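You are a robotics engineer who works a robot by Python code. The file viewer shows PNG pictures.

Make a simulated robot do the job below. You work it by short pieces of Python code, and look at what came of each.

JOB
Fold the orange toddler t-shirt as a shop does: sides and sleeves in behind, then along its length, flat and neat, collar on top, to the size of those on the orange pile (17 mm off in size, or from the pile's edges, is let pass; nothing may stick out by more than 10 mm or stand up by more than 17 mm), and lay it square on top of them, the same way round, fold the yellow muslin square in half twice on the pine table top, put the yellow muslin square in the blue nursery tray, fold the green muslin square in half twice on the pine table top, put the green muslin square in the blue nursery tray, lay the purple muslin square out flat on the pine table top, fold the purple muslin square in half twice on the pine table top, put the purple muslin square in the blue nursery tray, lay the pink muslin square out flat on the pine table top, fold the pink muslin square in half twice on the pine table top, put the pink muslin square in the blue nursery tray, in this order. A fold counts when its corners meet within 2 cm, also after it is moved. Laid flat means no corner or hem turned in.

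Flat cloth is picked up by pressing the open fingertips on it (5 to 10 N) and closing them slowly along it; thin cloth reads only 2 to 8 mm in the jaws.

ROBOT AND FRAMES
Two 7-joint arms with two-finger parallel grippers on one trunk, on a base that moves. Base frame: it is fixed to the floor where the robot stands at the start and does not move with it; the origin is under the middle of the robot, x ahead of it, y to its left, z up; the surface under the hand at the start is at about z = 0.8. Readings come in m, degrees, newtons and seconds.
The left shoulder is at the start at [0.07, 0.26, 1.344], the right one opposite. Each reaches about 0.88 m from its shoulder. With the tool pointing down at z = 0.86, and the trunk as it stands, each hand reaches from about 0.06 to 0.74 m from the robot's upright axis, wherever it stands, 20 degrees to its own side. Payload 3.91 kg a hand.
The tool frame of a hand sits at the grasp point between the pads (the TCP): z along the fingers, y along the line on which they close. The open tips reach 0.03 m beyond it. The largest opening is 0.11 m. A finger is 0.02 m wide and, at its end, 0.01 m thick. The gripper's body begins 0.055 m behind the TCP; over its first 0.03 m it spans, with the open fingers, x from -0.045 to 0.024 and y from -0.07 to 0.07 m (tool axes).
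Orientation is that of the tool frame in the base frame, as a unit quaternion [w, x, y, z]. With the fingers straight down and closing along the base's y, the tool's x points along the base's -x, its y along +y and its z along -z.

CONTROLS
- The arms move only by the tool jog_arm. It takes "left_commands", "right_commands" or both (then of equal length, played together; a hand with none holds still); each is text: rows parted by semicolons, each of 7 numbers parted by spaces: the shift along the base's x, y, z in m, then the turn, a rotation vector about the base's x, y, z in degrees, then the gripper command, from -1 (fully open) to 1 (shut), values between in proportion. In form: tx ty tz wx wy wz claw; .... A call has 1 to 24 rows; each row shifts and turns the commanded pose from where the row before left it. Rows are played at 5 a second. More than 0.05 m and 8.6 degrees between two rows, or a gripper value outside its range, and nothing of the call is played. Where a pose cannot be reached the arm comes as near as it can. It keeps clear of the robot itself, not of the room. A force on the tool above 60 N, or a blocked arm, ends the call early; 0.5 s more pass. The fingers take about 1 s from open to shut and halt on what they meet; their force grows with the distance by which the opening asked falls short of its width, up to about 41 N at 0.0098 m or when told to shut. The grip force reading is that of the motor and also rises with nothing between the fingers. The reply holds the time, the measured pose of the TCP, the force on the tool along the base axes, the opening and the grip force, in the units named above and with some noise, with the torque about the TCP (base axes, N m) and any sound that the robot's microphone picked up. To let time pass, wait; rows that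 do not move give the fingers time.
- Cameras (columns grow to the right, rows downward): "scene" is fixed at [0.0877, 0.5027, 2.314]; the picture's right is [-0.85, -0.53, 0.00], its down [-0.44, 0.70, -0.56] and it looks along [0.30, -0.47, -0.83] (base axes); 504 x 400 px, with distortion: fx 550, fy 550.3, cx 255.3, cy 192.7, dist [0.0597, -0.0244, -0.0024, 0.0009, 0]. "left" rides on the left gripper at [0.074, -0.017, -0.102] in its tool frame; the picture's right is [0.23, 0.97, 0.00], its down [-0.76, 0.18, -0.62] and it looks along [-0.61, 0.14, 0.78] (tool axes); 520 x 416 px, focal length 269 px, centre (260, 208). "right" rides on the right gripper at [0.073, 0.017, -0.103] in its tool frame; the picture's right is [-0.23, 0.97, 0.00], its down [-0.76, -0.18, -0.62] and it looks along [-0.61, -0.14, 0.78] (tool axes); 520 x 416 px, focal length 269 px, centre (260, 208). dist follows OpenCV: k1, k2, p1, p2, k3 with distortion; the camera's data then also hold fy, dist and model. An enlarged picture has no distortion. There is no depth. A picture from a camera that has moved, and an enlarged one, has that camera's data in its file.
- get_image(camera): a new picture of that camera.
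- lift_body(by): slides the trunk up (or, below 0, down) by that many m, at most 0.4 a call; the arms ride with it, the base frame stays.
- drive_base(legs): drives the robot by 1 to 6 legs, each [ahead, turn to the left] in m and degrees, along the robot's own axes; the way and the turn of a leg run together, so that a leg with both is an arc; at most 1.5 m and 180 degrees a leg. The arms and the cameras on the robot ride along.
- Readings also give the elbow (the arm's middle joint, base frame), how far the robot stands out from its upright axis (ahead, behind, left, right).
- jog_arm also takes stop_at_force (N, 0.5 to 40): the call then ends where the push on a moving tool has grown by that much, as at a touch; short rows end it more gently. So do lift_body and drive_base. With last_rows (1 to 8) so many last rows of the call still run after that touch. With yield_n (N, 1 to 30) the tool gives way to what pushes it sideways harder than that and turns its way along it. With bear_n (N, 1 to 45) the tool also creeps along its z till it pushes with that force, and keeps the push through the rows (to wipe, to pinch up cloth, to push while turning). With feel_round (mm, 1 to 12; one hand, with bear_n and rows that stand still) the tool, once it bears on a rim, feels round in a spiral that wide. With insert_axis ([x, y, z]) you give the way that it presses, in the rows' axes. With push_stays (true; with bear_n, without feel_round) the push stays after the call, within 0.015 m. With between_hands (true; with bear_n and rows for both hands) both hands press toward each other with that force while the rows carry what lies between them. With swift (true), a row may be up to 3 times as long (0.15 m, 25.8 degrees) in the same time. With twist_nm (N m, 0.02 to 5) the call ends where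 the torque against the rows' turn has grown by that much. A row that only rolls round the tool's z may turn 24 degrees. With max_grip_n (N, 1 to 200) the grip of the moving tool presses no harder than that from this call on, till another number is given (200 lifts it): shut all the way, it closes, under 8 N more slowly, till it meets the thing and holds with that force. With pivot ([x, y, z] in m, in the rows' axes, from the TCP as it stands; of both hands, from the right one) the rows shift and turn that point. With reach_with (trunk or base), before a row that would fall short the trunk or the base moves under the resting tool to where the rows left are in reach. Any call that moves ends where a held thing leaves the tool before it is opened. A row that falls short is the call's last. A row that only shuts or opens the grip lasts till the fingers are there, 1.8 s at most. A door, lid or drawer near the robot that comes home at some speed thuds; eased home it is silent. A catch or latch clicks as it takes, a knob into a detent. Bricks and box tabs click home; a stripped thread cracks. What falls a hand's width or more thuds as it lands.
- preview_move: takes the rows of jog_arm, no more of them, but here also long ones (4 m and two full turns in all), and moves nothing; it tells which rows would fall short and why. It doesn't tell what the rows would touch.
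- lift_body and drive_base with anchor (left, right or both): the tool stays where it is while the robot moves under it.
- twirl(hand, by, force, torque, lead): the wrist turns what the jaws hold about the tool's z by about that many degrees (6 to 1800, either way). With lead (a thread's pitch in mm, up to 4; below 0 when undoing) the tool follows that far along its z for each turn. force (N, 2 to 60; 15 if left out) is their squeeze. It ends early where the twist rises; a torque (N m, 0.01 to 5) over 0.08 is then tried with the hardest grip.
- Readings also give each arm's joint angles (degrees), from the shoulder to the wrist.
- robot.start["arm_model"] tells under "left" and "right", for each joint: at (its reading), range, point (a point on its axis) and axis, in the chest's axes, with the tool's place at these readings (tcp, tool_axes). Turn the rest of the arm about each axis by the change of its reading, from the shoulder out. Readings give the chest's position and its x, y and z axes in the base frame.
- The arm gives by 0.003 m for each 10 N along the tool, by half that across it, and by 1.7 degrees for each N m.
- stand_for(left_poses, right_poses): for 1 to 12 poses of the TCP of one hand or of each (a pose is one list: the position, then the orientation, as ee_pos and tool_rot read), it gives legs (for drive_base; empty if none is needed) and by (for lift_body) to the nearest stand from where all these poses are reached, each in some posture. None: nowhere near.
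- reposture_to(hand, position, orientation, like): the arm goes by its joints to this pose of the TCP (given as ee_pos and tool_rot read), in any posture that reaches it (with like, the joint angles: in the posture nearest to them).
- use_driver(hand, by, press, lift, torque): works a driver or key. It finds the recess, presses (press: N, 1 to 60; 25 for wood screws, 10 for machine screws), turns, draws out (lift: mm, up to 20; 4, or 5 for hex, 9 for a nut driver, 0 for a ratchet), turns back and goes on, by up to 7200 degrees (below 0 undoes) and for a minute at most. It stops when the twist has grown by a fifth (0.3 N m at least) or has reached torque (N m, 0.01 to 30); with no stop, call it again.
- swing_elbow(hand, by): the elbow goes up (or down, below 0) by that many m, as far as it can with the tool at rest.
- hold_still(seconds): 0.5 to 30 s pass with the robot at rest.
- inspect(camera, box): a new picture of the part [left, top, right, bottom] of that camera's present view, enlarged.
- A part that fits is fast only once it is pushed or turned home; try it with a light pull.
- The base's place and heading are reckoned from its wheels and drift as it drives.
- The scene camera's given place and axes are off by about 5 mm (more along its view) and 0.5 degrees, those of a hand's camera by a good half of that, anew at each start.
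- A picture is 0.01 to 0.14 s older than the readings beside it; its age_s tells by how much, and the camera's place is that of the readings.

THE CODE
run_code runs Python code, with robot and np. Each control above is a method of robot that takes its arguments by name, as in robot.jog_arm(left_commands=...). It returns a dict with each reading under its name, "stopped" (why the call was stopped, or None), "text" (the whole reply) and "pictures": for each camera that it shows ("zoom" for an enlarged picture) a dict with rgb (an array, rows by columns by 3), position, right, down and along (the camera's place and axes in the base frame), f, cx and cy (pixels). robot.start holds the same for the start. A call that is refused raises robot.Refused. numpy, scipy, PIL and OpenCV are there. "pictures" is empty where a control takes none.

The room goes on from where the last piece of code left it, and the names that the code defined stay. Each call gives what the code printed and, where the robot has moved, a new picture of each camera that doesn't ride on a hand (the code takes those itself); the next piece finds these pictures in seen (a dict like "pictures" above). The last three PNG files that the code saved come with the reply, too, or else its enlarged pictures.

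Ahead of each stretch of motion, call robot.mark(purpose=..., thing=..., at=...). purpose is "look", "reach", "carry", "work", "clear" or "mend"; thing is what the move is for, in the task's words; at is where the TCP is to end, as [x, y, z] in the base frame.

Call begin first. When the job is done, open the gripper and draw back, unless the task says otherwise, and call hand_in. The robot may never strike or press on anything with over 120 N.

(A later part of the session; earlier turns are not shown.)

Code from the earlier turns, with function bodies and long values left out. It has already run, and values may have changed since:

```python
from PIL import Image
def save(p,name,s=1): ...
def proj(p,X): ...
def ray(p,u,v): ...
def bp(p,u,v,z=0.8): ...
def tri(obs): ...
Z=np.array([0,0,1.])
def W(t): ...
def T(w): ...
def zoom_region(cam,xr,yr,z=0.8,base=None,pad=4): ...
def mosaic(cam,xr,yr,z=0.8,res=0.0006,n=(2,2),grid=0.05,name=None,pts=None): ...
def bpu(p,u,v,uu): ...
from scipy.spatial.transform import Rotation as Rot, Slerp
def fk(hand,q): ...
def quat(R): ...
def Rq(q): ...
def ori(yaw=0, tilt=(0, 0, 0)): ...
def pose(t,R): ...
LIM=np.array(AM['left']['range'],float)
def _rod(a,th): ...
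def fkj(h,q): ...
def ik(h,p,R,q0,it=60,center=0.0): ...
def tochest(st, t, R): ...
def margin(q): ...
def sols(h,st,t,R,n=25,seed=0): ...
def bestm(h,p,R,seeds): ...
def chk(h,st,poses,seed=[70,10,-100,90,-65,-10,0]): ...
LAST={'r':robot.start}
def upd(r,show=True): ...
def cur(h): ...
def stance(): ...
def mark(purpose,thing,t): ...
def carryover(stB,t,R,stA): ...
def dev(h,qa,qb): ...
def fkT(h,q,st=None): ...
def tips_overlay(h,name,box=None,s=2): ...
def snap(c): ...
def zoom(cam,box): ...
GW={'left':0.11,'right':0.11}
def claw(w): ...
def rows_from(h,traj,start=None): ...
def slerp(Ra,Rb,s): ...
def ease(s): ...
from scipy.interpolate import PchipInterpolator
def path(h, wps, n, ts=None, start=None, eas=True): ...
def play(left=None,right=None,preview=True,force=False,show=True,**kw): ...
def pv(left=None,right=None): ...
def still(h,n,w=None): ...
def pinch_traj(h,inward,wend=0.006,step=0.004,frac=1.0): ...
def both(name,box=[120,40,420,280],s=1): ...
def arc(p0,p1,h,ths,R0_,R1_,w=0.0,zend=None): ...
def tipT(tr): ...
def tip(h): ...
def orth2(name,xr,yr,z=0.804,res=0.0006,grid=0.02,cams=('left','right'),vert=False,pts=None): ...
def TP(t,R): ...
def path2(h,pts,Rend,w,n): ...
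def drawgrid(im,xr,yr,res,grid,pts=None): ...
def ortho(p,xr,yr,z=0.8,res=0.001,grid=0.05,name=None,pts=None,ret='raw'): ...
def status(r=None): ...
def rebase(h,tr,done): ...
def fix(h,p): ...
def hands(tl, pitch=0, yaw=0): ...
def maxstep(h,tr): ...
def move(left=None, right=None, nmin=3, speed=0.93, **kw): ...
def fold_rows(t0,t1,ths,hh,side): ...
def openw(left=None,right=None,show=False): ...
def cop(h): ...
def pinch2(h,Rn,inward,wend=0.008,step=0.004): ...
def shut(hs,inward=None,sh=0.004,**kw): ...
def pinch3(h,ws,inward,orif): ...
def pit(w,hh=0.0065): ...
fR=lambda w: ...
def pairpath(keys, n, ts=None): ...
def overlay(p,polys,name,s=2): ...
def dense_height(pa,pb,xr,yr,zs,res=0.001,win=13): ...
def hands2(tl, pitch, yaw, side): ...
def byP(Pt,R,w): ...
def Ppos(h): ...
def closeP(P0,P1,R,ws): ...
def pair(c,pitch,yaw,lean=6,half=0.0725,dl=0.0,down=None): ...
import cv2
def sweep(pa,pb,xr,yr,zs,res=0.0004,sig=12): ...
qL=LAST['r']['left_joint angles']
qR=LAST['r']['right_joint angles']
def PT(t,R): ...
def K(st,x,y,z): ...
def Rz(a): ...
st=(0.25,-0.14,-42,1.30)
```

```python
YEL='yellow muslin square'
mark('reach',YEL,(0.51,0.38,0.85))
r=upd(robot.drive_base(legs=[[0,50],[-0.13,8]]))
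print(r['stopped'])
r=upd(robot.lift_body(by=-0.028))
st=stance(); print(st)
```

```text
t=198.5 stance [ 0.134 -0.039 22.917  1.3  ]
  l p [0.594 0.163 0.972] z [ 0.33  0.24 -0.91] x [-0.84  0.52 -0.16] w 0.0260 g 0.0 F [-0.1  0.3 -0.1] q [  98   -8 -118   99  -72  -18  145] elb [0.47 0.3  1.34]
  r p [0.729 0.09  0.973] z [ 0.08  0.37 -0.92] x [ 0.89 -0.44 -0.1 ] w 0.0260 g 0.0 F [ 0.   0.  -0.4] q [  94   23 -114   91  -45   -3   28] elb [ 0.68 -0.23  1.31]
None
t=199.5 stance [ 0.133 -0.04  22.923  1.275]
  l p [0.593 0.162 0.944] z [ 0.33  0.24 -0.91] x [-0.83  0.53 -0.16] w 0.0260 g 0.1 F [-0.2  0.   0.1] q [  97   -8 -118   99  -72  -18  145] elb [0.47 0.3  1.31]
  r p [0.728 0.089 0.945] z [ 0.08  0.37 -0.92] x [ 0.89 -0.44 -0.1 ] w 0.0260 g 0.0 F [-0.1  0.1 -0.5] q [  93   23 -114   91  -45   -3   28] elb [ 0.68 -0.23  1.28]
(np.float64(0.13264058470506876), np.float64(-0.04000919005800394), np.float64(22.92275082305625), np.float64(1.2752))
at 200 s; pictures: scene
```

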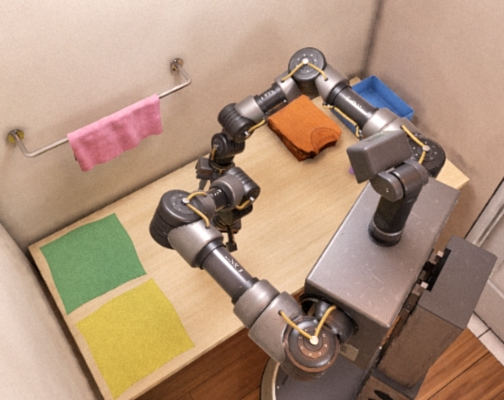

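```python
h=st[2]
RLa=hands2(0,0,0,0); RRp=hands2(5,5,h,1)
mark('reach',YEL,(0.51,0.383,0.84))
r=move(left=([TP((0.54,0.31,0.89),RLa),TP((0.51,0.383,0.815),RLa)],RLa,0.07),right=([TP(K(st,0.58,-0.27,0.90),RRp)],RRp,0.028),speed=0.75)
orth2('o.png',(0.33,0.75),(0.15,0.65),z=0.801,res=0.0007,grid=0.05)
mosaic('scene',(0.66,0.97),(-0.52,-0.22),z=0.862,res=0.0004,n=(1,1),grid=0.02,name='m.png')
```

```text
t=203.0 stance [ 0.133 -0.04  22.923  1.273]
  l p [0.51  0.384 0.845] z [ 0.  0. -1.] x [-0.  1.  0.] w 0.0699 g 0.1 F [-0.  -0.2  0. ] q [  88   27 -124   94  -56   -4   43] elb [0.36 0.5  1.25]
  r p [ 0.771 -0.066  0.93 ] z [ 0.05  0.11 -0.99] x [ 0.39 -0.91 -0.09] w 0.0260 g 0.1 F [-0.3  0.1 -0.2] q [  94   34 -116   89  -60    2   56] elb [ 0.68 -0.3   1.28]
at 203 s; pictures: scene, o.png, m.png
```

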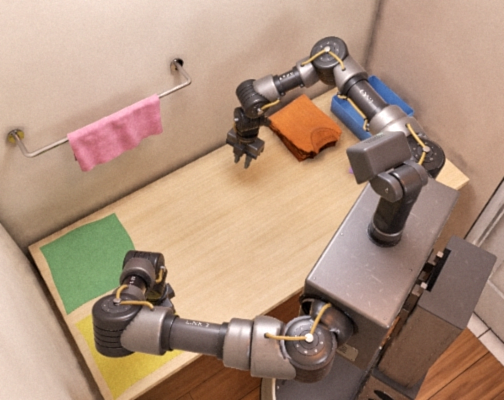

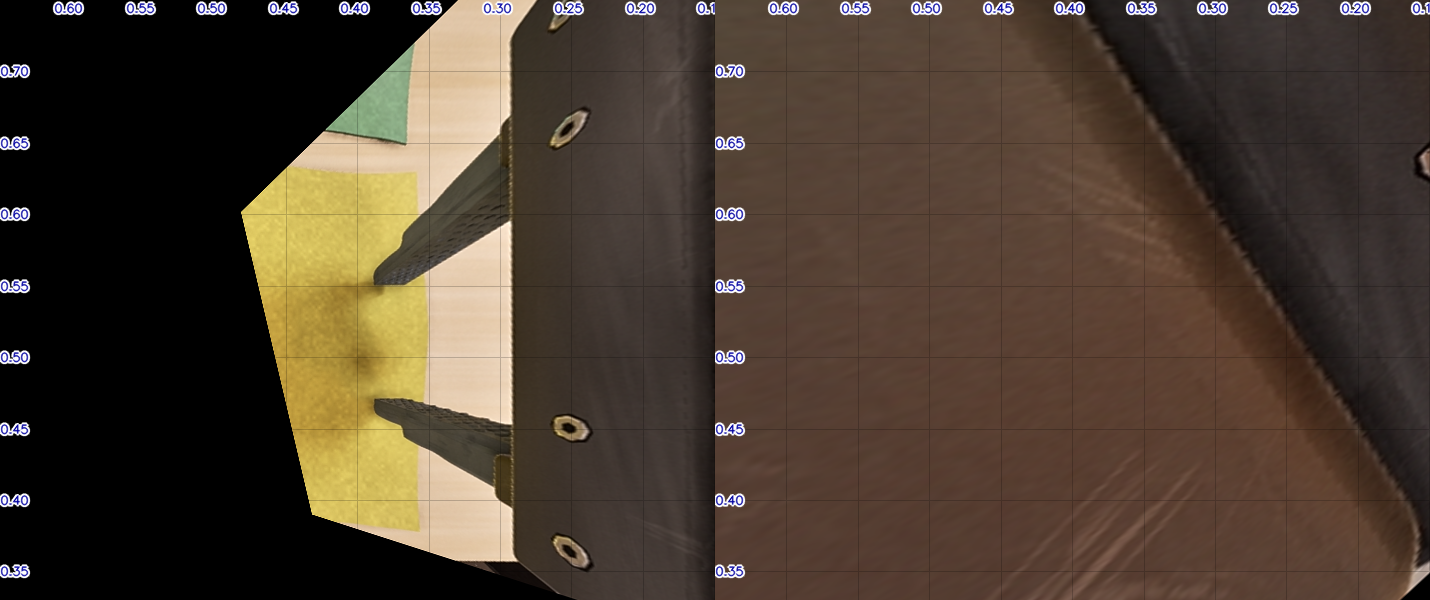

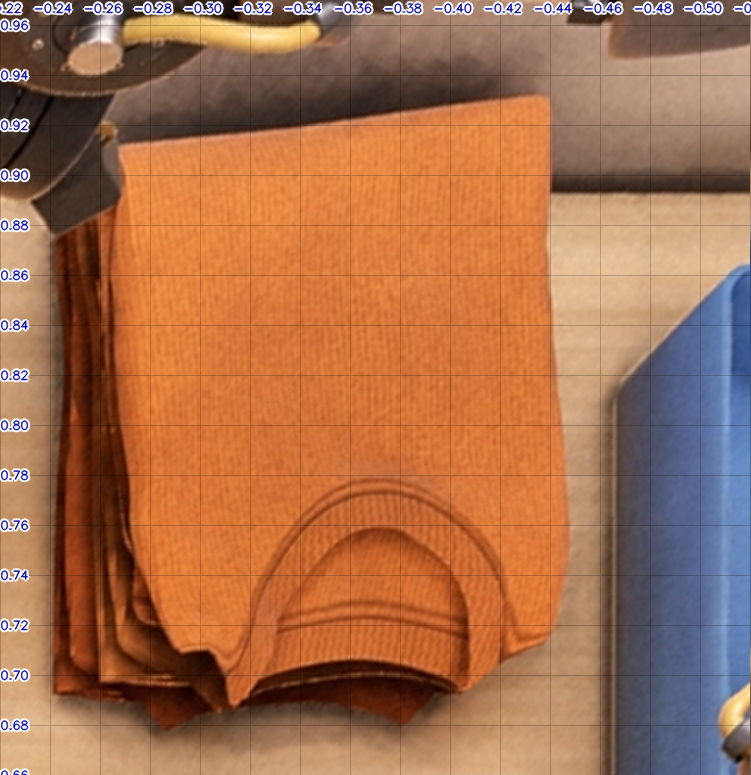

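```python
def slide_rows(hd,keys,n,side=0):
    # keys: (u,v,yaw,lean,pitch); tips stay on the table
    t0=tip(hd); Kk=np.array(keys,float); dd=np.linalg.norm(np.diff(Kk[:,:2],axis=0),axis=1); ts=np.r_[0,np.cumsum(dd)/dd.sum()]
    f=PchipInterpolator(ts,Kk); out=[]; w=GW[hd]
    def low(k): return 0.01*abs(np.sin(np.radians(k[3])))+(w/2+0.01)*abs(np.sin(np.radians(k[4])))
    for i in range(1,n+1):
        k=f(ease(i/n)); R=hands2(k[3],k[4],k[2],side)
        out.append((TP((k[0],k[1],t0[2]+low(k)-low(Kk[0])),R),R,w))
    return out
e=K(st,0.527,-0.117,0)
mark('carry',YEL,(e[0],e[1],0.83))
r=play(still('left',7),None,bear_n=5)
t0=tip('left'); print(t0,cop('left'))
L=slide_rows('left',[(t0[0],t0[1],0,0,0),(0.52,0.28,6,2,0),(0.57,0.175,17,6,0),(e[0],e[1],h,11,0)],17)
print(maxstep('left',L))
if 2<T(r['left_ft_force'])[2]<9:
    r=play(L,None,bear_n=5); print(tip('left'))
save(zoom('scene',[60,110,260,310]),'s.png',2)
```

```text
* left_mean force : [0.06, -0.2, 0.0]
  * right_mean force : [-0.18, 0.17, -0.37]
t=204.9 stance [ 0.133 -0.04  22.923  1.273]
  l p [0.51  0.383 0.833] z [ 0.  0. -1.] x [-0.  1.  0.] w 0.0699 g 0.0 F [ 0.  -0.1  0. ] q [  87   27 -124   92  -55   -4   42] elb [0.36 0.5  1.24]
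  r p [ 0.771 -0.066  0.93 ] z [ 0.05  0.11 -0.99] x [ 0.39 -0.91 -0.09] w 0.0260 g 0.0 F [-0.2 -0.1 -0.4] q [  94   34 -116   89  -60    2   56] elb [ 0.68 -0.3   1.28]
[0.511 0.383 0.803] [-0.062  0.056]
0.5803057579147571
at 205 s; pictures: scene, s.png
```

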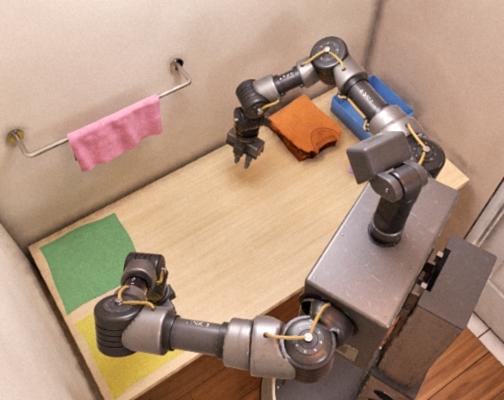

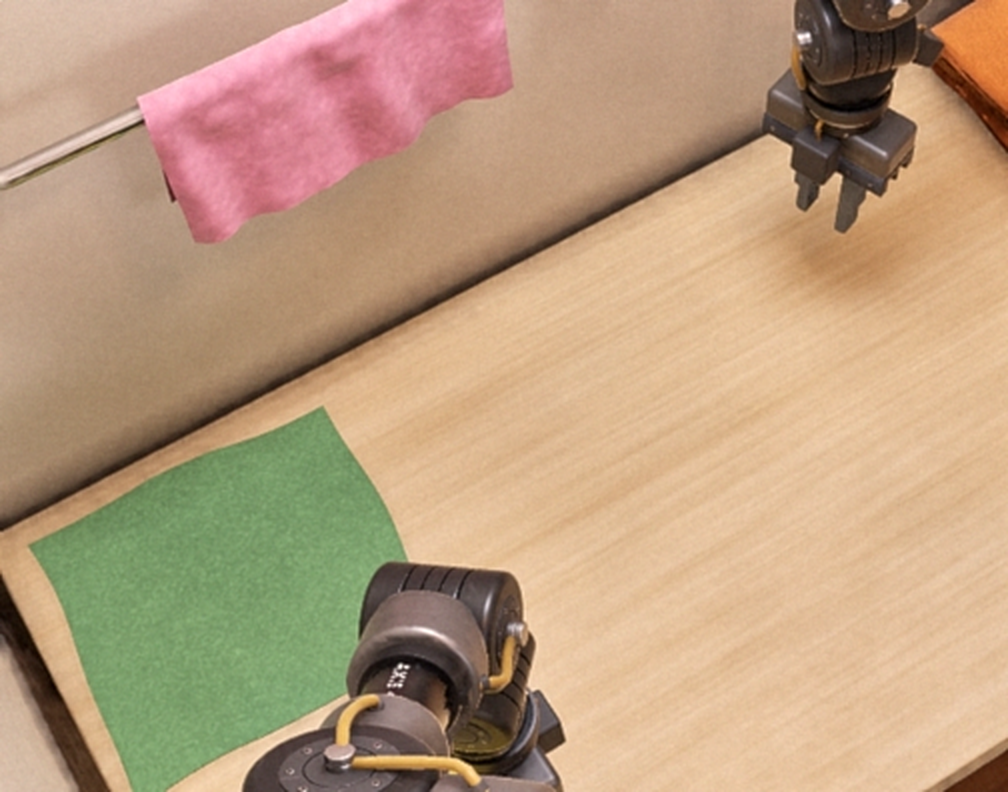

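```python
r=play(still('left',4),None,bear_n=5)
t0=tip('left'); print(t0,cop('left'))
L=slide_rows('left',[(t0[0],t0[1],0,0,0),(0.52,0.28,6,2,0),(0.57,0.175,17,6,0),(e[0],e[1],h,11,0)],17)
if 2<T(r['left_ft_force'])[2]<9:
    r=play(L,None,bear_n=5); print(tip('left'))
save(zoom('scene',[60,110,260,310]),'s.png',2)
orth2('o.png',(0.40,0.90),(-0.10,0.40),z=0.801,res=0.0007,grid=0.05)
```

```text
* left_mean force : [0.11, 0.21, 3.07]
  * right_mean force : [-0.2, 0.17, -0.36]
t=205.9 stance [ 0.133 -0.04  22.923  1.273]
  l p [0.51  0.383 0.831] z [ 0.  0. -1.] x [-0.  1.  0.] w 0.0699 g 0.5 F [-0.5  0.6  6.3] q [  86   27 -124   92  -55   -4   42] elb [0.36 0.5  1.23]
  r p [ 0.77  -0.066  0.93 ] z [ 0.05  0.11 -0.99] x [ 0.39 -0.91 -0.09] w 0.0260 g 0.1 F [-0.3  0.1 -0.5] q [  94   34 -116   89  -60    2   56] elb [ 0.68 -0.3   1.28]
[0.51  0.383 0.801] [-0.021 -0.001]
t=209.9 stance [ 0.132 -0.04  22.94   1.273]
  l p [0.661 0.063 0.831] z [ 0.07 -0.17 -0.98] x [-0.38  0.91 -0.19] w 0.0701 g 0.6 F [-2.3  2.7  4.9] q [  76  -16 -109   49  -60    3   68] elb [0.46 0.24 1.18]
  r p [ 0.77  -0.065  0.93 ] z [ 0.05  0.11 -0.99] x [ 0.39 -0.91 -0.09] w 0.0260 g 0.1 F [-0.3  0.1 -0.3] q [  94   34 -116   89  -60    2   56] elb [ 0.68 -0.3   1.28]
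[0.663 0.058 0.801]
at 210 s; pictures: scene, s.png, o.png
```

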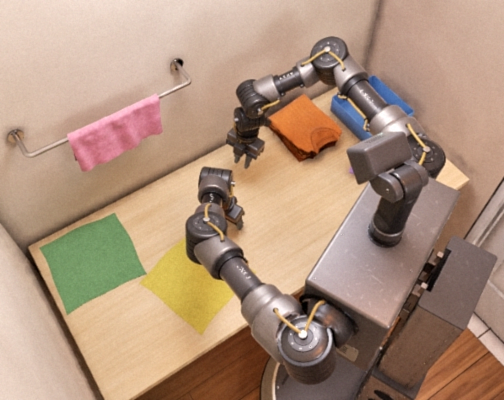

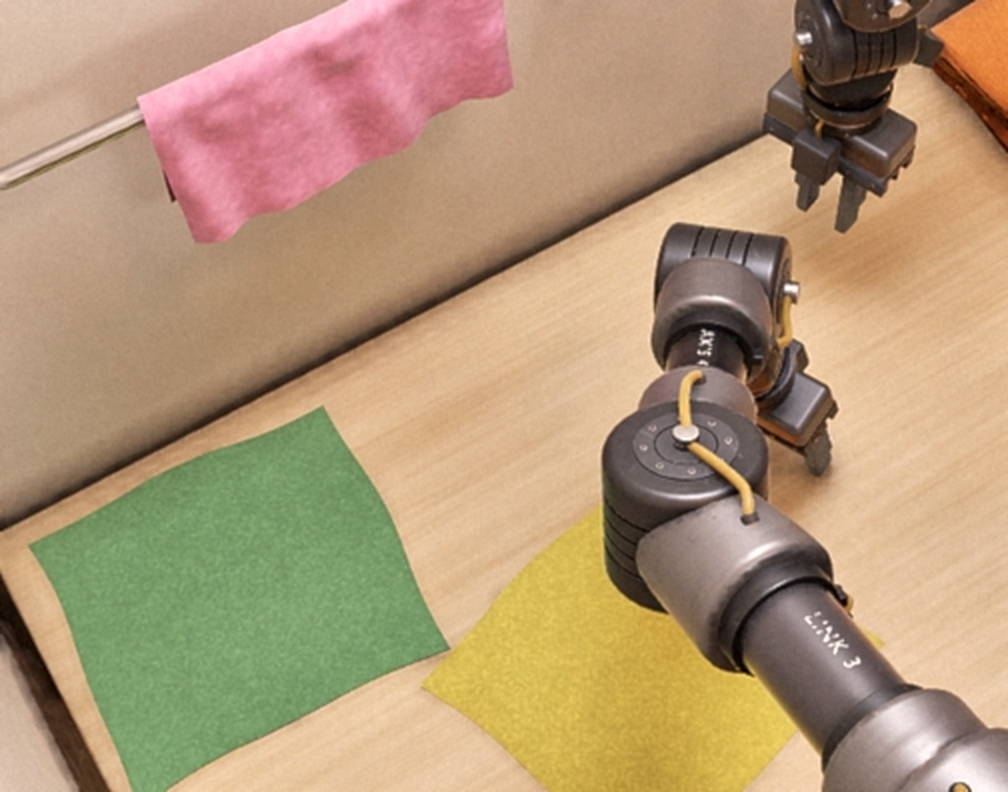

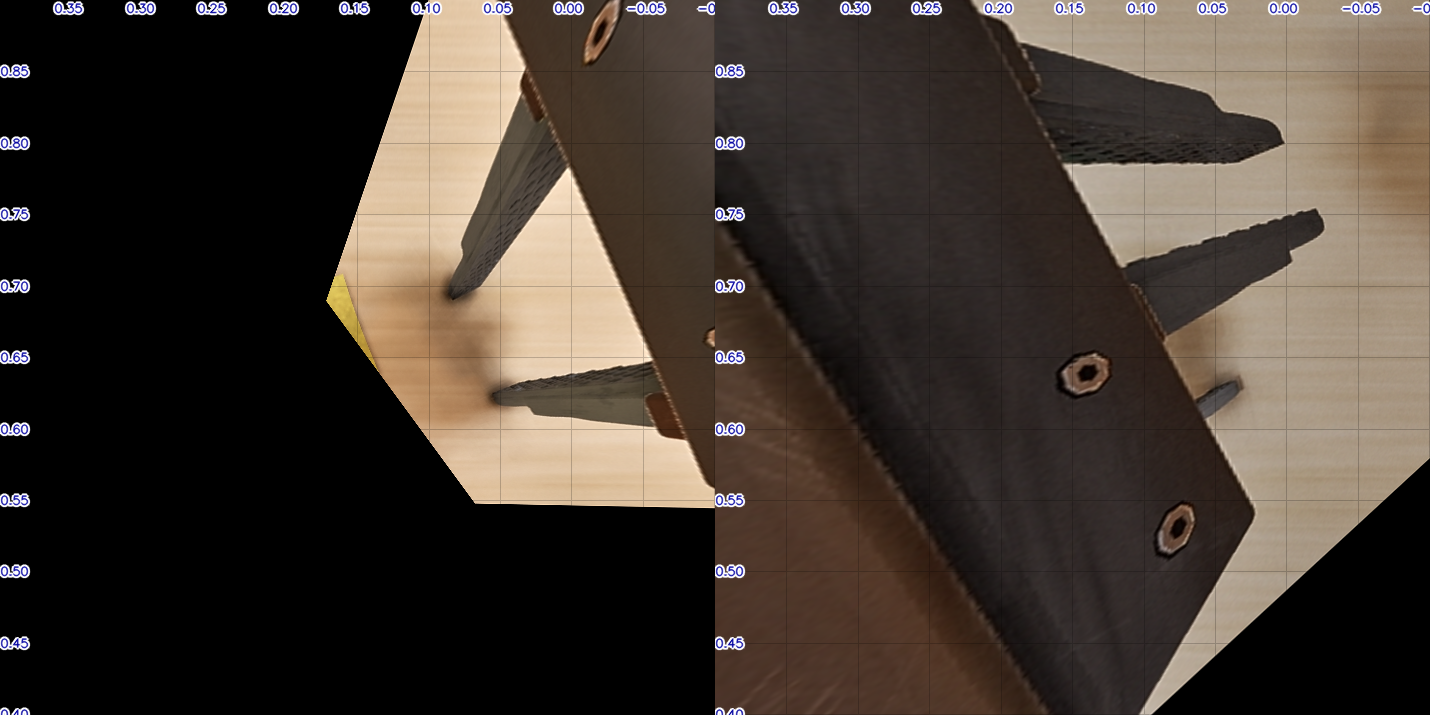

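```python
mosaic('scene',(0.34,0.80),(0.0,0.45),z=0.801,res=0.0006,n=(2,2),grid=0.05,name='m.png')
print(r['text'][:1500])
```

```text
time: 209.9
left_ee_pos: [0.6295, -0.2113, 0.8309]
left_tool_rot: [0.065, 0.711, 0.697, -0.067]
left_ft_force: [-1.0, 3.4, 4.9]
left_wrist_torque: [0.1, 0.2, -0.11]
left_grip_width: 0.0701
left_gripper_force: 0.6
left_joint angles: [75.7, -16.3, -109.4, 48.9, -59.7, 3.4, 67.7]
left_elbow: [0.519, 0.028, 1.175]
right_ee_pos: [0.677, -0.3728, 0.9301]
right_tool_rot: [0.062, -0.7, 0.711, -0.002]
right_ft_force: [-0.2, 0.2, -0.3]
right_wrist_torque: [-0.02, -0.03, 0.0]
right_grip_width: 0.026
right_gripper_force: 0.1
right_joint angles: [94.2, 33.9, -115.5, 89.3, -60.0, 2.4, 55.6]
right_elbow: [0.4969, -0.546, 1.284]
left joints allow a turn about the tool's z of: [270.0, -150.0]
trunk travel left (down, up): [-0.782, 0.158]
robot x, y, heading: [0.1071, -0.092, -1.2]
stands out: [0.63, 0.28, 0.33, 0.53]
chest position: [0.1047, -0.0901, 1.2731]
chest axes: [[0.9998, -0.0185, 0.0005], [0.0185, 0.9998, -0.0004], [-0.0005, 0.0004, 1.0]]
at 210 s; pictures: m.png
```

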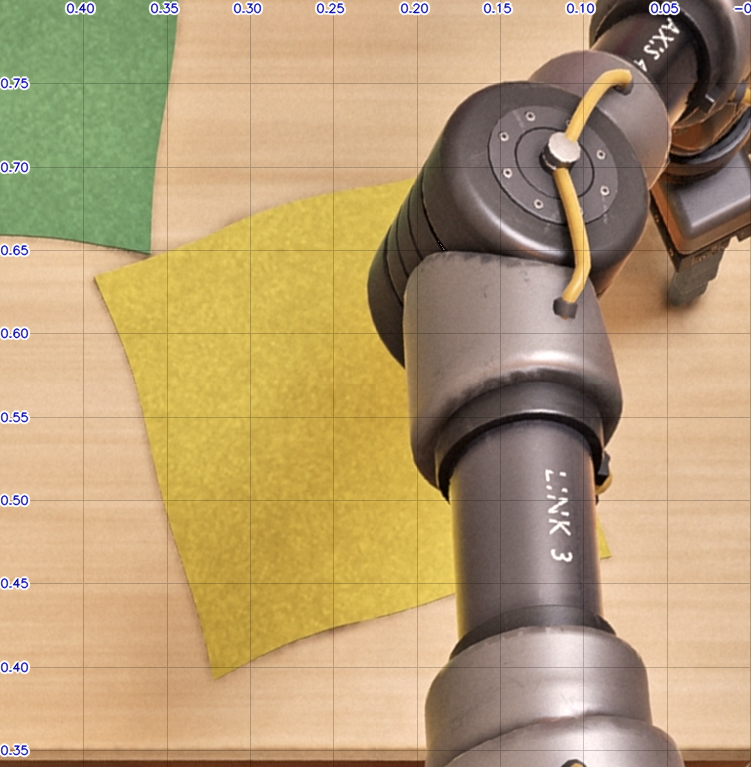

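```python
def axes(yaw):
    a=np.radians(yaw); return np.array([np.cos(a),np.sin(a),0]),np.array([-np.sin(a),np.cos(a),0])
def orthoK(p,c,yaw,hx,hy,z=0.801,res=0.0003,grid=0.01):
    # ortho picture in a frame at c turned by yaw; x up, y to the left
    ex,ey=axes(yaw); xs=np.arange(hx[1],hx[0],-res); ys=np.arange(hy[1],hy[0],-res)
    Y,X=np.meshgrid(ys,xs); Pn=np.array([c[0],c[1],z])+X[...,None]*ex+Y[...,None]*ey
    uv=proj(p,W(Pn)).astype(np.float32); raw=cv2.remap(p['rgb'],uv[...,0],uv[...,1],cv2.INTER_CUBIC)
    return drawgrid(raw,hx,hy,res,grid,None) if grid else raw
yw=16.7; ex,ey=axes(yw)
FL=np.array([0.635,0.398,0]); FR=np.array([0.708,0.160,0])
RL,RR=hands2(4,0,yw,0),hands2(4,0,yw,1)
tl=FL-0.011*ex-0.012*ey+Z*0.815; tr_=FR-0.011*ex+0.012*ey+Z*0.815
p0=cur('left')[0]
mark('reach',YEL,tl)
r=move(left=([p0+Z*0.025,TP(tl-0.08*ey+Z*0.04,RL),TP(tl,RL)],RL,0.024),right=([TP(tr_-0.08*ey+Z*0.05,RR),TP(tr_,RR)],RR,0.024),speed=0.75)
pl,pr=snap('left'),snap('right')
Image.fromarray(np.hstack([orthoK(pl,FL,yw,(-0.07,0.05),(-0.08,0.05),res=0.0002),orthoK(pr,FR,yw,(-0.07,0.05),(-0.05,0.08),res=0.0002)])).save('o.png')
print(tip('left'),tip('right'))
```

```text
t=213.7 stance [ 0.133 -0.04  22.923  1.273]
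  l p [0.628 0.385 0.843] z [ 0.02 -0.08 -1.  ] x [-0.29  0.95 -0.08] w 0.0243 g 0.1 F [-0.  -0.2  0.2] q [  83   14 -116   58  -59   12   42] elb [0.41 0.43 1.21]
  r p [0.695 0.166 0.845] z [-0.03  0.07 -1.  ] x [ 0.28 -0.96 -0.07] w 0.0230 g 0.2 F [ 0.1 -0.2 -0.6] q [  81   -5 -116   50  -62   11   66] elb [ 0.61 -0.05  1.2 ]
[0.628 0.382 0.813] [0.695 0.168 0.815]
at 214 s; pictures: scene, o.png
```

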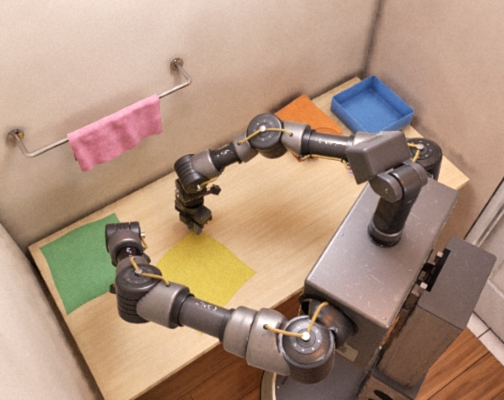

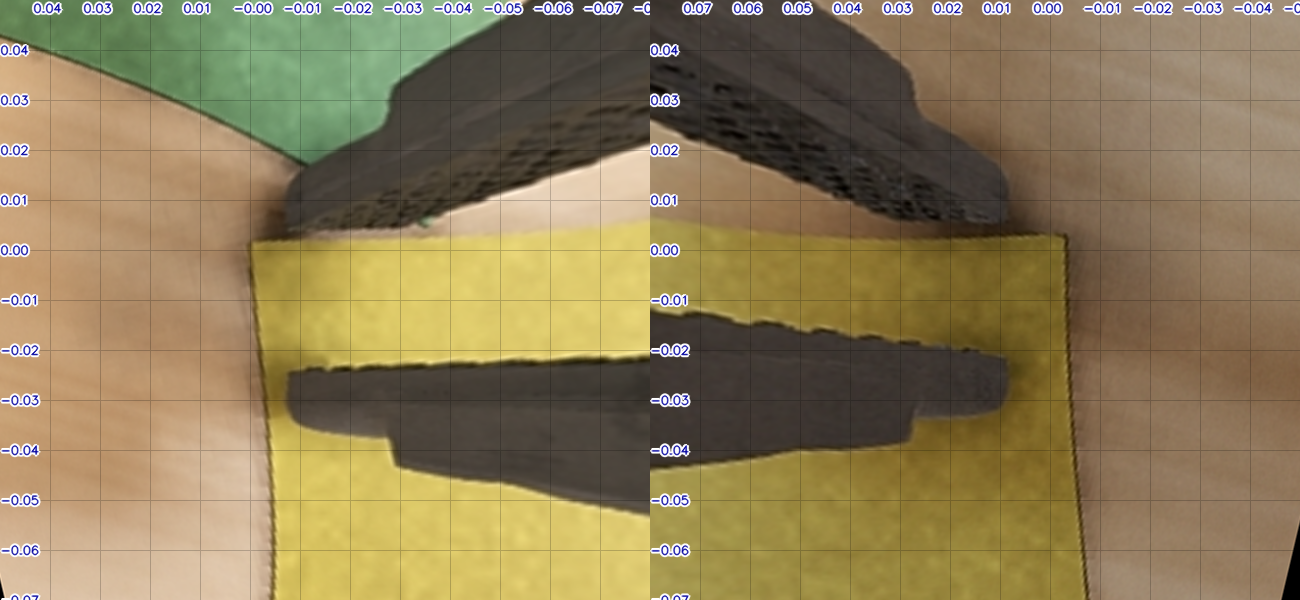

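```python
tl=FL-0.0105*ex-0.010*ey+Z*0.8045; tr_=FR-0.008*ex+0.009*ey+Z*0.8045
mark('reach',YEL,tl)
r=play(path2('left',[TP(tl,RL)],RL,0.024,3),path2('right',[TP(tr_,RR)],RR,0.024,3),show=False)
r=play(still('left',5),still('right',5),bear_n=7); print(cop('left'),cop('right'),tip('left'),tip('right'))
```

```text
* left_mean force : [-0.17, 0.49, 4.55]
  * right_mean force : [0.46, -0.81, 4.8]
t=216.0 stance [ 0.132 -0.041 22.923  1.273]
  l p [0.627 0.387 0.831] z [ 0.02 -0.06 -1.  ] x [-0.28  0.96 -0.06] w 0.0243 g 0.6 F [-0.6  0.5  7.8] q [  81   13 -117   56  -59   11   40] elb [0.41 0.43 1.2 ]
  r p [0.698 0.164 0.833] z [-0.01  0.07 -1.  ] x [ 0.29 -0.96 -0.07] w 0.0230 g 0.0 F [ 0.7 -0.7  7.4] q [  80   -6 -116   48  -60   10   65] elb [ 0.61 -0.05  1.19]
[-0.01   0.007] [-0.013 -0.012] [0.628 0.385 0.801] [0.698 0.166 0.803]
at 216 s; pictures: scene
```

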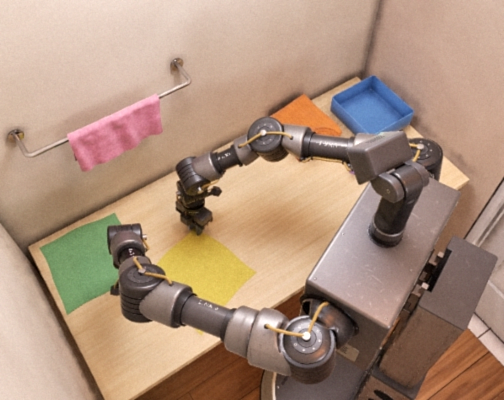

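```python
r=play(pinch_traj('left',-ex),pinch_traj('right',-ex),bear_n=7)
both('b.png',[180,70,340,198])
```

```text
* left_mean force : [0.77, -0.44, 7.16]
  * right_mean force : [1.0, 0.08, 6.56]
t=217.4 stance [ 0.132 -0.041 22.917  1.273]
  l p [0.619 0.384 0.831] z [ 0.03 -0.06 -1.  ] x [-0.28  0.96 -0.06] w 0.0000 g 31.7 F [ 0.4 -0.   7.5] q [  82   15 -116   60  -58    9   42] elb [0.41 0.44 1.2 ]
  r p [0.69  0.162 0.833] z [-0.01  0.07 -1.  ] x [ 0.29 -0.95 -0.07] w 0.0000 g 31.5 F [1.5 0.5 7. ] q [  80   -4 -115   52  -60    8   66] elb [ 0.61 -0.06  1.2 ]
at 217 s; pictures: scene, b.png
```

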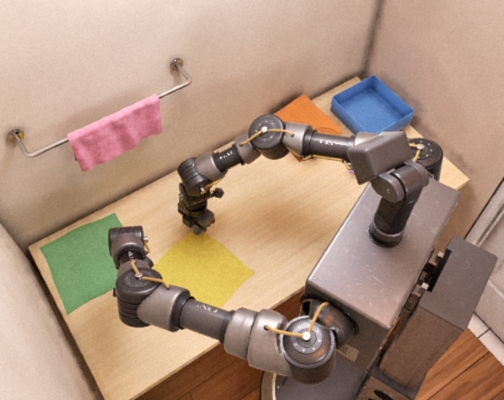

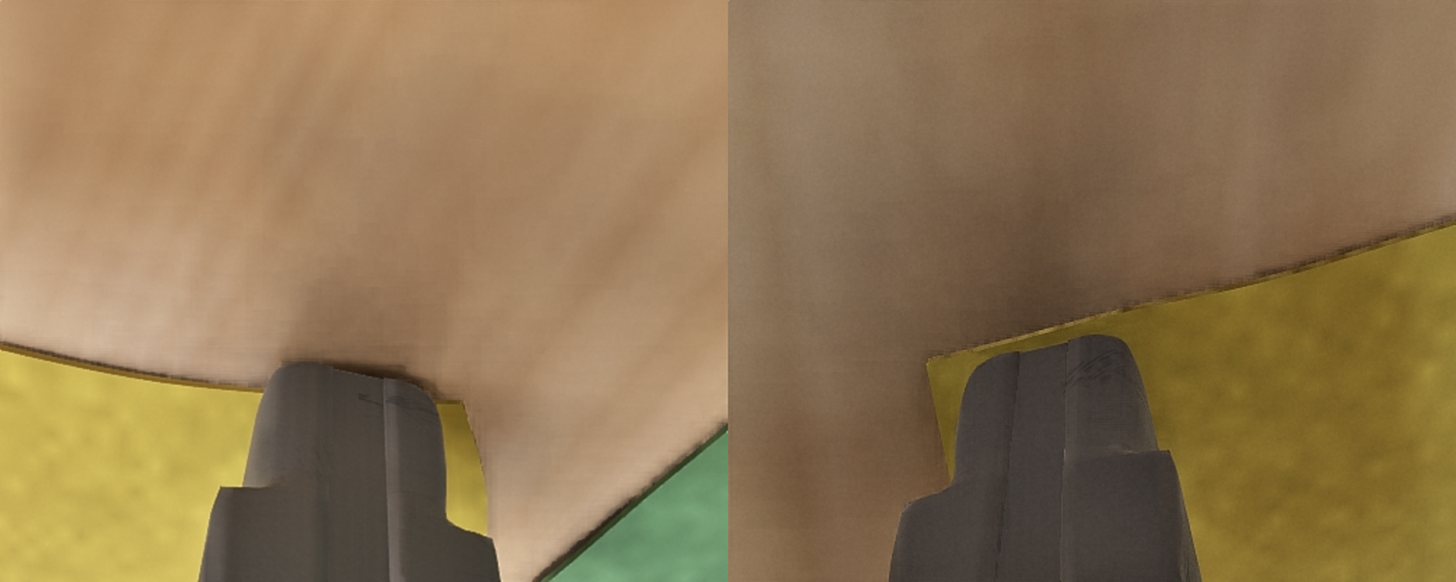

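```python
RL,RR=hands2(0,0,yw,0),hands2(0,0,yw,1)
tl=FL-0.023*ex-0.016*ey+Z*0.809; tr_=FR-0.022*ex+0.014*ey+Z*0.810
mark('mend',YEL,tl)
def hop(hd,t,R,w,n=5,up=0.010):
    p,R0_=cur(hd); w0=GW[hd]; pe=TP(t,R); out=[(p+Z*up*0.7,R0_,w0)]
    for i in range(1,n):
        s=ease(i/(n-1)); q=p+(pe-p)*s; q[2]=max(pe[2],p[2]+up*0.7) if i<n-1 else pe[2]
        out.append((q,slerp(R0_,R,s),w))
    return out
r=play(hop('left',tl,RL,0.034),hop('right',tr_,RR,0.034))
pl,pr=snap('left'),snap('right')
Image.fromarray(np.hstack([orthoK(pl,FL,yw,(-0.07,0.05),(-0.08,0.05),res=0.0002),orthoK(pr,FR,yw,(-0.07,0.05),(-0.05,0.08),res=0.0002)])).save('o.png')
print(tip('left'),tip('right'))
```

```text
t=218.9 stance [ 0.133 -0.04  22.923  1.273]
  l p [0.618 0.376 0.835] z [-0. -0. -1.] x [-0.29  0.96 -0.  ] w 0.0340 g 0.1 F [-0.2 -0.1 -0.2] q [  82   13 -116   61  -62    7   45] elb [0.41 0.43 1.21]
  r p [0.683 0.167 0.837] z [-0.01 -0.   -1.  ] x [ 0.29 -0.96  0.  ] w 0.0340 g 0.1 F [-0.3 -0.3 -0.5] q [  80   -9 -117   47  -65   10   67] elb [ 0.6  -0.03  1.2 ]
[0.618 0.376 0.805] [0.682 0.166 0.807]
at 219 s; pictures: scene, o.png
```

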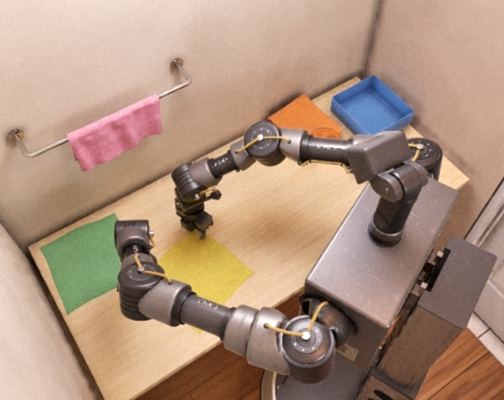

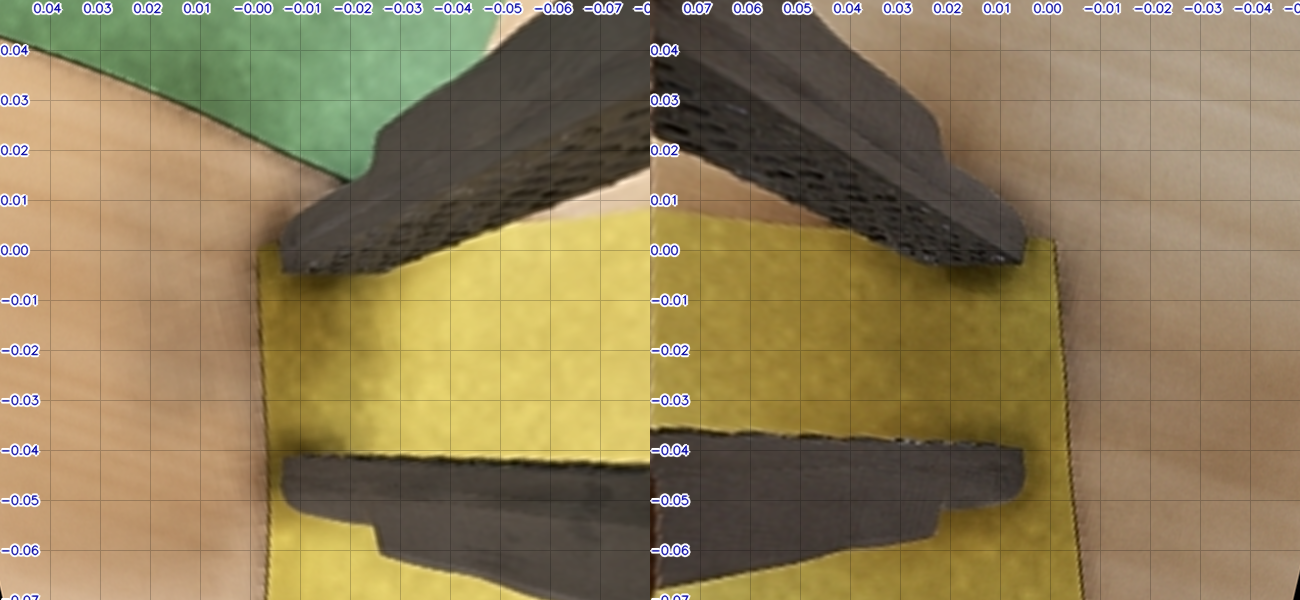

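```python
def copK(hd,yaw):
    a,b=axes(yaw); c=cop(hd); return np.round([c@a[:2],c@b[:2]],4)
r=play(still('left',5),still('right',5),bear_n=8); print(copK('left',yw),copK('right',yw),tip('left'),tip('right'))
print(cur('left')[1][:,2].round(4),cur('right')[1][:,2].round(4))
```

```text
* left_mean force : [0.56, 0.26, 4.24]
  * right_mean force : [-0.58, -0.47, 4.36]
t=220.1 stance [ 0.131 -0.041 22.923  1.273]
  l p [0.617 0.376 0.831] z [ 0. -0. -1.] x [-0.29  0.96 -0.  ] w 0.0340 g 0.0 F [0.5 1.3 9.4] q [  82   13 -116   60  -61    7   44] elb [0.41 0.42 1.2 ]
  r p [0.683 0.167 0.832] z [-0. -0. -1.] x [ 0.29 -0.96  0.  ] w 0.0338 g 0.1 F [-1.  -1.2  8.9] q [  80   -9 -118   46  -64   10   66] elb [ 0.6  -0.03  1.19]
[-0.008  0.004] [ 0.013 -0.001] [0.617 0.376 0.801] [0.683 0.167 0.802]
[ 0.002 -0.001 -1.   ] [-0.003 -0.001 -1.   ]
at 220 s; pictures: scene
```

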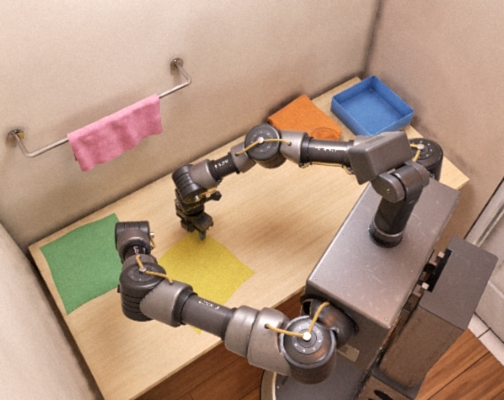

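```python
def closing(hd,w1=0.012,step=0.003):
    p,R=cur(hd); ws=np.arange(GW[hd]-step,w1-1e-4,-step); return [(p,R,w) for w in ws]
r=play(closing('left'),closing('right'),bear_n=8); print(copK('left',yw),copK('right',yw),tip('left'),tip('right'))
both('b.png',[180,70,340,198])
```

```text
STOPPED: stopped in row 7 (right hand): the held thing left the tool; the commanded pose is now the measured one
  * left_mean force : [-0.29, 0.13, 7.96]
  * right_mean force : [-0.15, -0.21, 7.92]
  * stopped in row 7 (right hand) : the held thing left the tool; the commanded pose is now the measured one
t=223.7 stance [ 0.133 -0.04  22.923  1.273]
  l p [0.619 0.376 0.832] z [-0.01 -0.   -1.  ] x [-0.3   0.96  0.  ] w 0.0127 g 0.1 F [-0.3 -0.5  2.1] q [  82   12 -116   59  -62    7   44] elb [0.42 0.42 1.2 ]
  r p [0.683 0.168 0.833] z [-0.01  0.   -1.  ] x [ 0.29 -0.96 -0.01] w 0.0123 g 3.2 F [-1.2  0.3  2. ] q [  80   -9 -117   46  -64   10   66] elb [ 0.6  -0.03  1.19]
[0.005 0.015] [0.028 0.017] [0.619 0.376 0.802] [0.683 0.168 0.803]
at 224 s; pictures: scene, b.png
```

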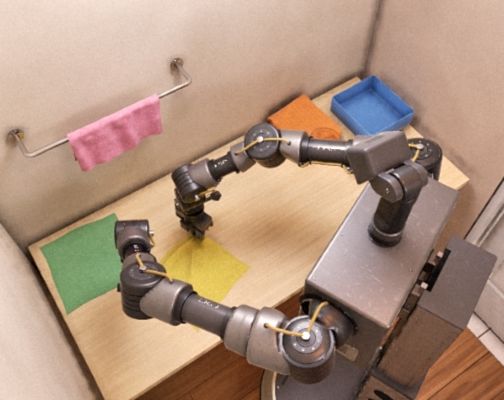

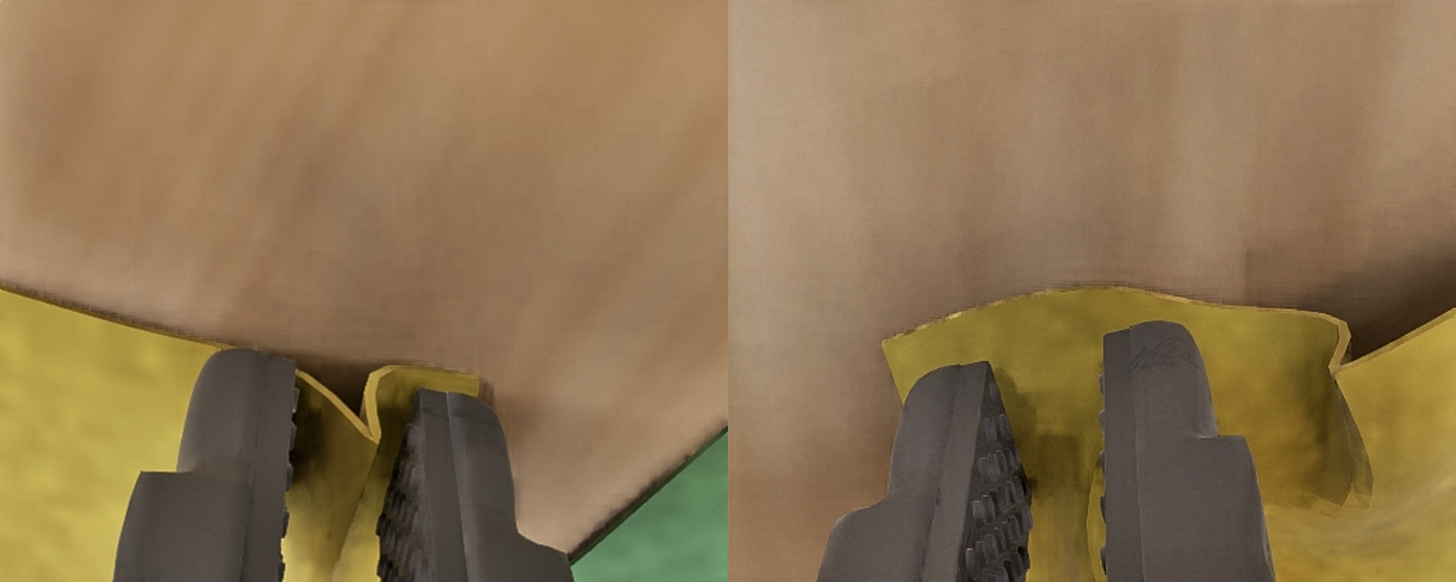

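```python
mark('mend',YEL,tip('right'))
p,R=cur('right'); Rr=[(p,R,w) for w in (0.013,0.013,0.018,0.024,0.030,0.034,0.034,0.034)]
p,R=cur('left'); Ll=[(p,R,w) for w in (0.0127,0.0127,0.0,0.0,0.0,0.0,0.0,0.0)]
r=play(Ll,Rr,bear_n=8); print(copK('left',yw),copK('right',yw),tip('left'),tip('right'))
both('b.png',[160,60,360,220])
```

```text
* left_mean force : [-1.32, -0.74, 7.76]
  * right_mean force : [-0.57, 0.22, 7.5]
t=230.5 stance [ 0.131 -0.041 22.928  1.273]
  l p [0.618 0.376 0.831] z [ 0. -0. -1.] x [-0.3   0.96 -0.  ] w 0.0029 g 5.7 F [-0.5 -0.9  7.1] q [  81   13 -116   59  -62    7   44] elb [0.41 0.42 1.2 ]
  r p [0.682 0.168 0.832] z [-0.    0.01 -1.  ] x [ 0.28 -0.96 -0.01] w 0.0334 g 0.0 F [-1.2  0.5  8.9] q [  80   -9 -117   46  -64   10   66] elb [ 0.6  -0.03  1.19]
[-0.003  0.004] [ 0.003 -0.002] [0.618 0.375 0.801] [0.683 0.168 0.802]
at 231 s; pictures: scene, b.png
```

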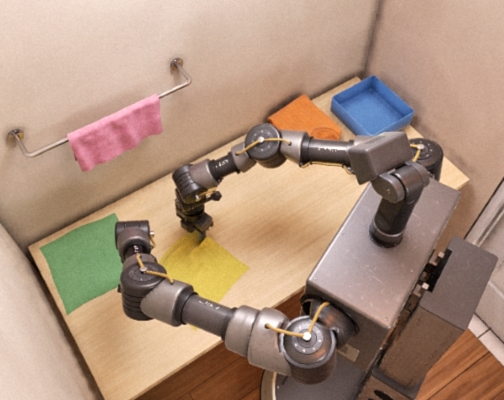

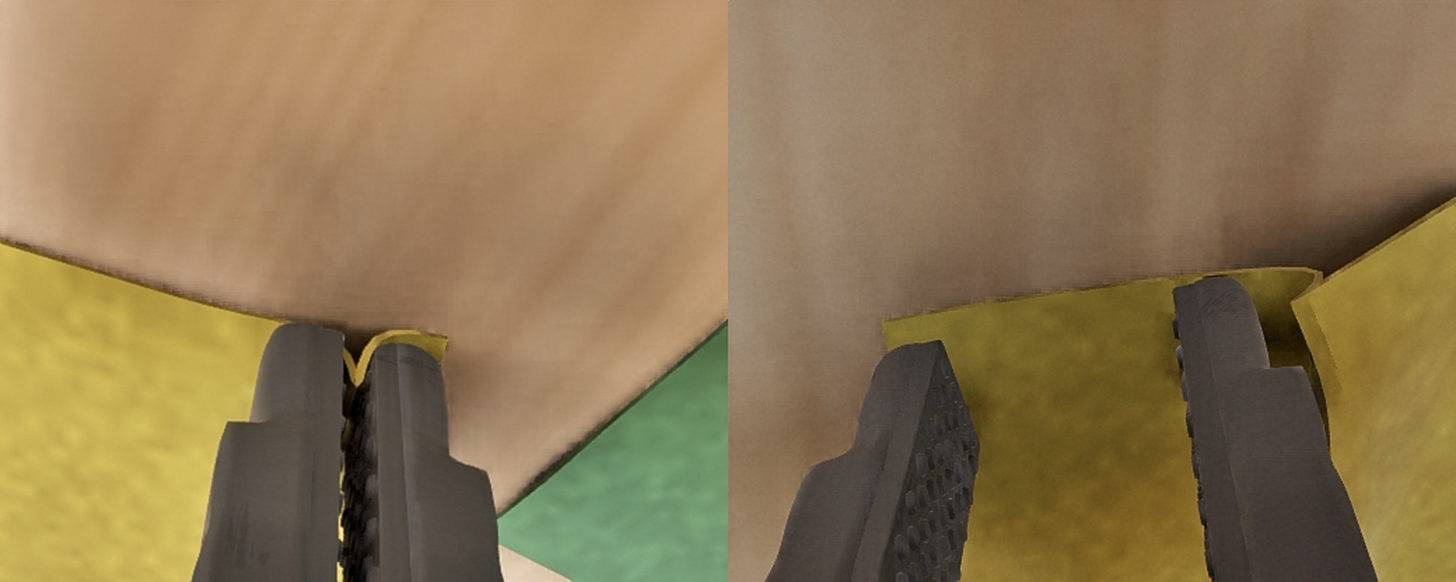

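```python
def closing(hd,w1=0.012,step=0.003,dp=0.0,yaw=0.0,sh=None):
    # even closing; dp: small extra pitch (deg) about the tips; a hair of motion keeps the rows at 0.2 s
    p,R=cur(hd); t=tip(hd); a,b=axes(yaw); Rn=Rot.from_rotvec(-np.radians(dp)*b).as_matrix()@R
    ws=np.arange(GW[hd]-step,w1-1e-4,-step); out=[]
    for i,w in enumerate(ws): out.append((TP(t,Rn)+(np.zeros(3) if sh is None else np.array(sh)*(i+1)/len(ws)),Rn,w))
    return out
mark('mend',YEL,tip('right'))
r=play(None,closing('right',dp=0.15,yaw=yw,sh=-0.002*ex),bear_n=8); print(copK('right',yw),tip('right'))
both('b.png',[160,60,360,220])
```

```text
t=234.1 stance [ 0.131 -0.041 22.923  1.273]
  l p [0.618 0.376 0.831] z [ 0. -0. -1.] x [-0.3   0.96 -0.  ] w 0.0029 g 5.3 F [-1.  -1.1  7.8] q [  82   13 -116   59  -62    7   44] elb [0.41 0.42 1.2 ]
  r p [0.682 0.167 0.832] z [-0.01  0.01 -1.  ] x [ 0.28 -0.96 -0.01] w 0.0133 g 0.0 F [-0.   0.1  7.8] q [  80   -9 -117   46  -64   10   66] elb [ 0.6  -0.03  1.19]
[ 0.005 -0.005] [0.681 0.167 0.802]
at 234 s; pictures: scene, b.png
```

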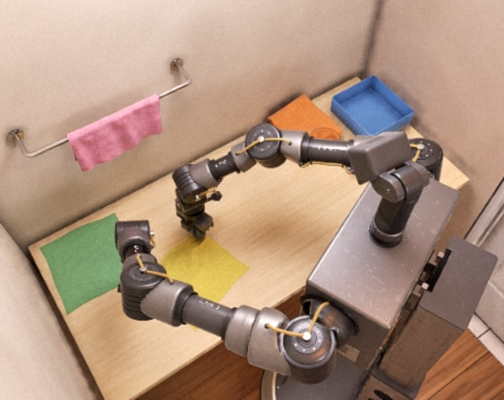

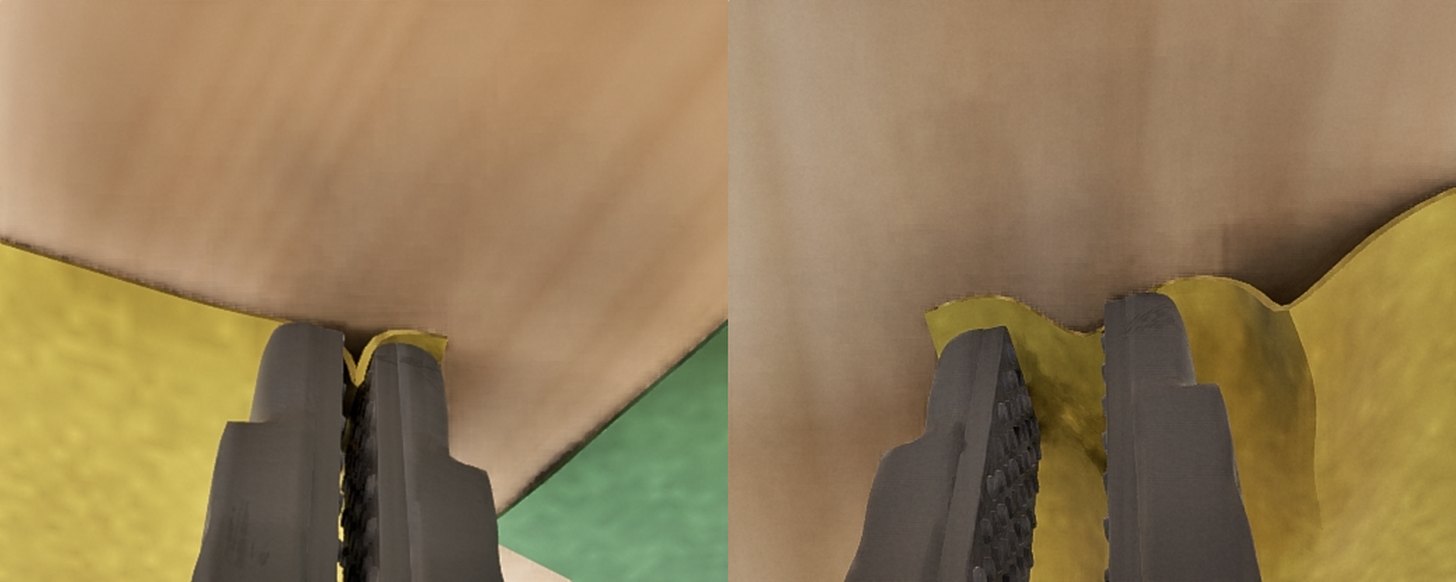

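```python
p,R=cur('right'); t=tip('right'); Rn=Rot.from_rotvec(-np.radians(0.15)*ey).as_matrix()@R
r=play(None,[(TP(t,Rn),Rn,0.0133),(TP(t,Rn)+0.0003*ex,Rn,0.0),(TP(t,Rn)+0.0006*ex,Rn,0.0),(TP(t,Rn)+0.0009*ex,Rn,0.0)],bear_n=8); print(copK('right',yw),tip('right'))
both('b.png',[160,60,360,220])
```

```text
t=239.9 stance [ 0.131 -0.041 22.923  1.273]
  l p [0.618 0.376 0.831] z [ 0. -0. -1.] x [-0.3   0.96 -0.  ] w 0.0029 g 5.3 F [-1.2 -1.3  7.8] q [  82   13 -116   59  -62    7   44] elb [0.41 0.42 1.2 ]
  r p [0.682 0.167 0.832] z [-0.    0.01 -1.  ] x [ 0.28 -0.96 -0.01] w 0.0025 g 7.3 F [-0.   0.1  7.9] q [  80   -9 -116   47  -64    9   66] elb [ 0.6  -0.03  1.19]
[ 0.001 -0.002] [0.682 0.167 0.802]
at 240 s; pictures: scene, b.png
```

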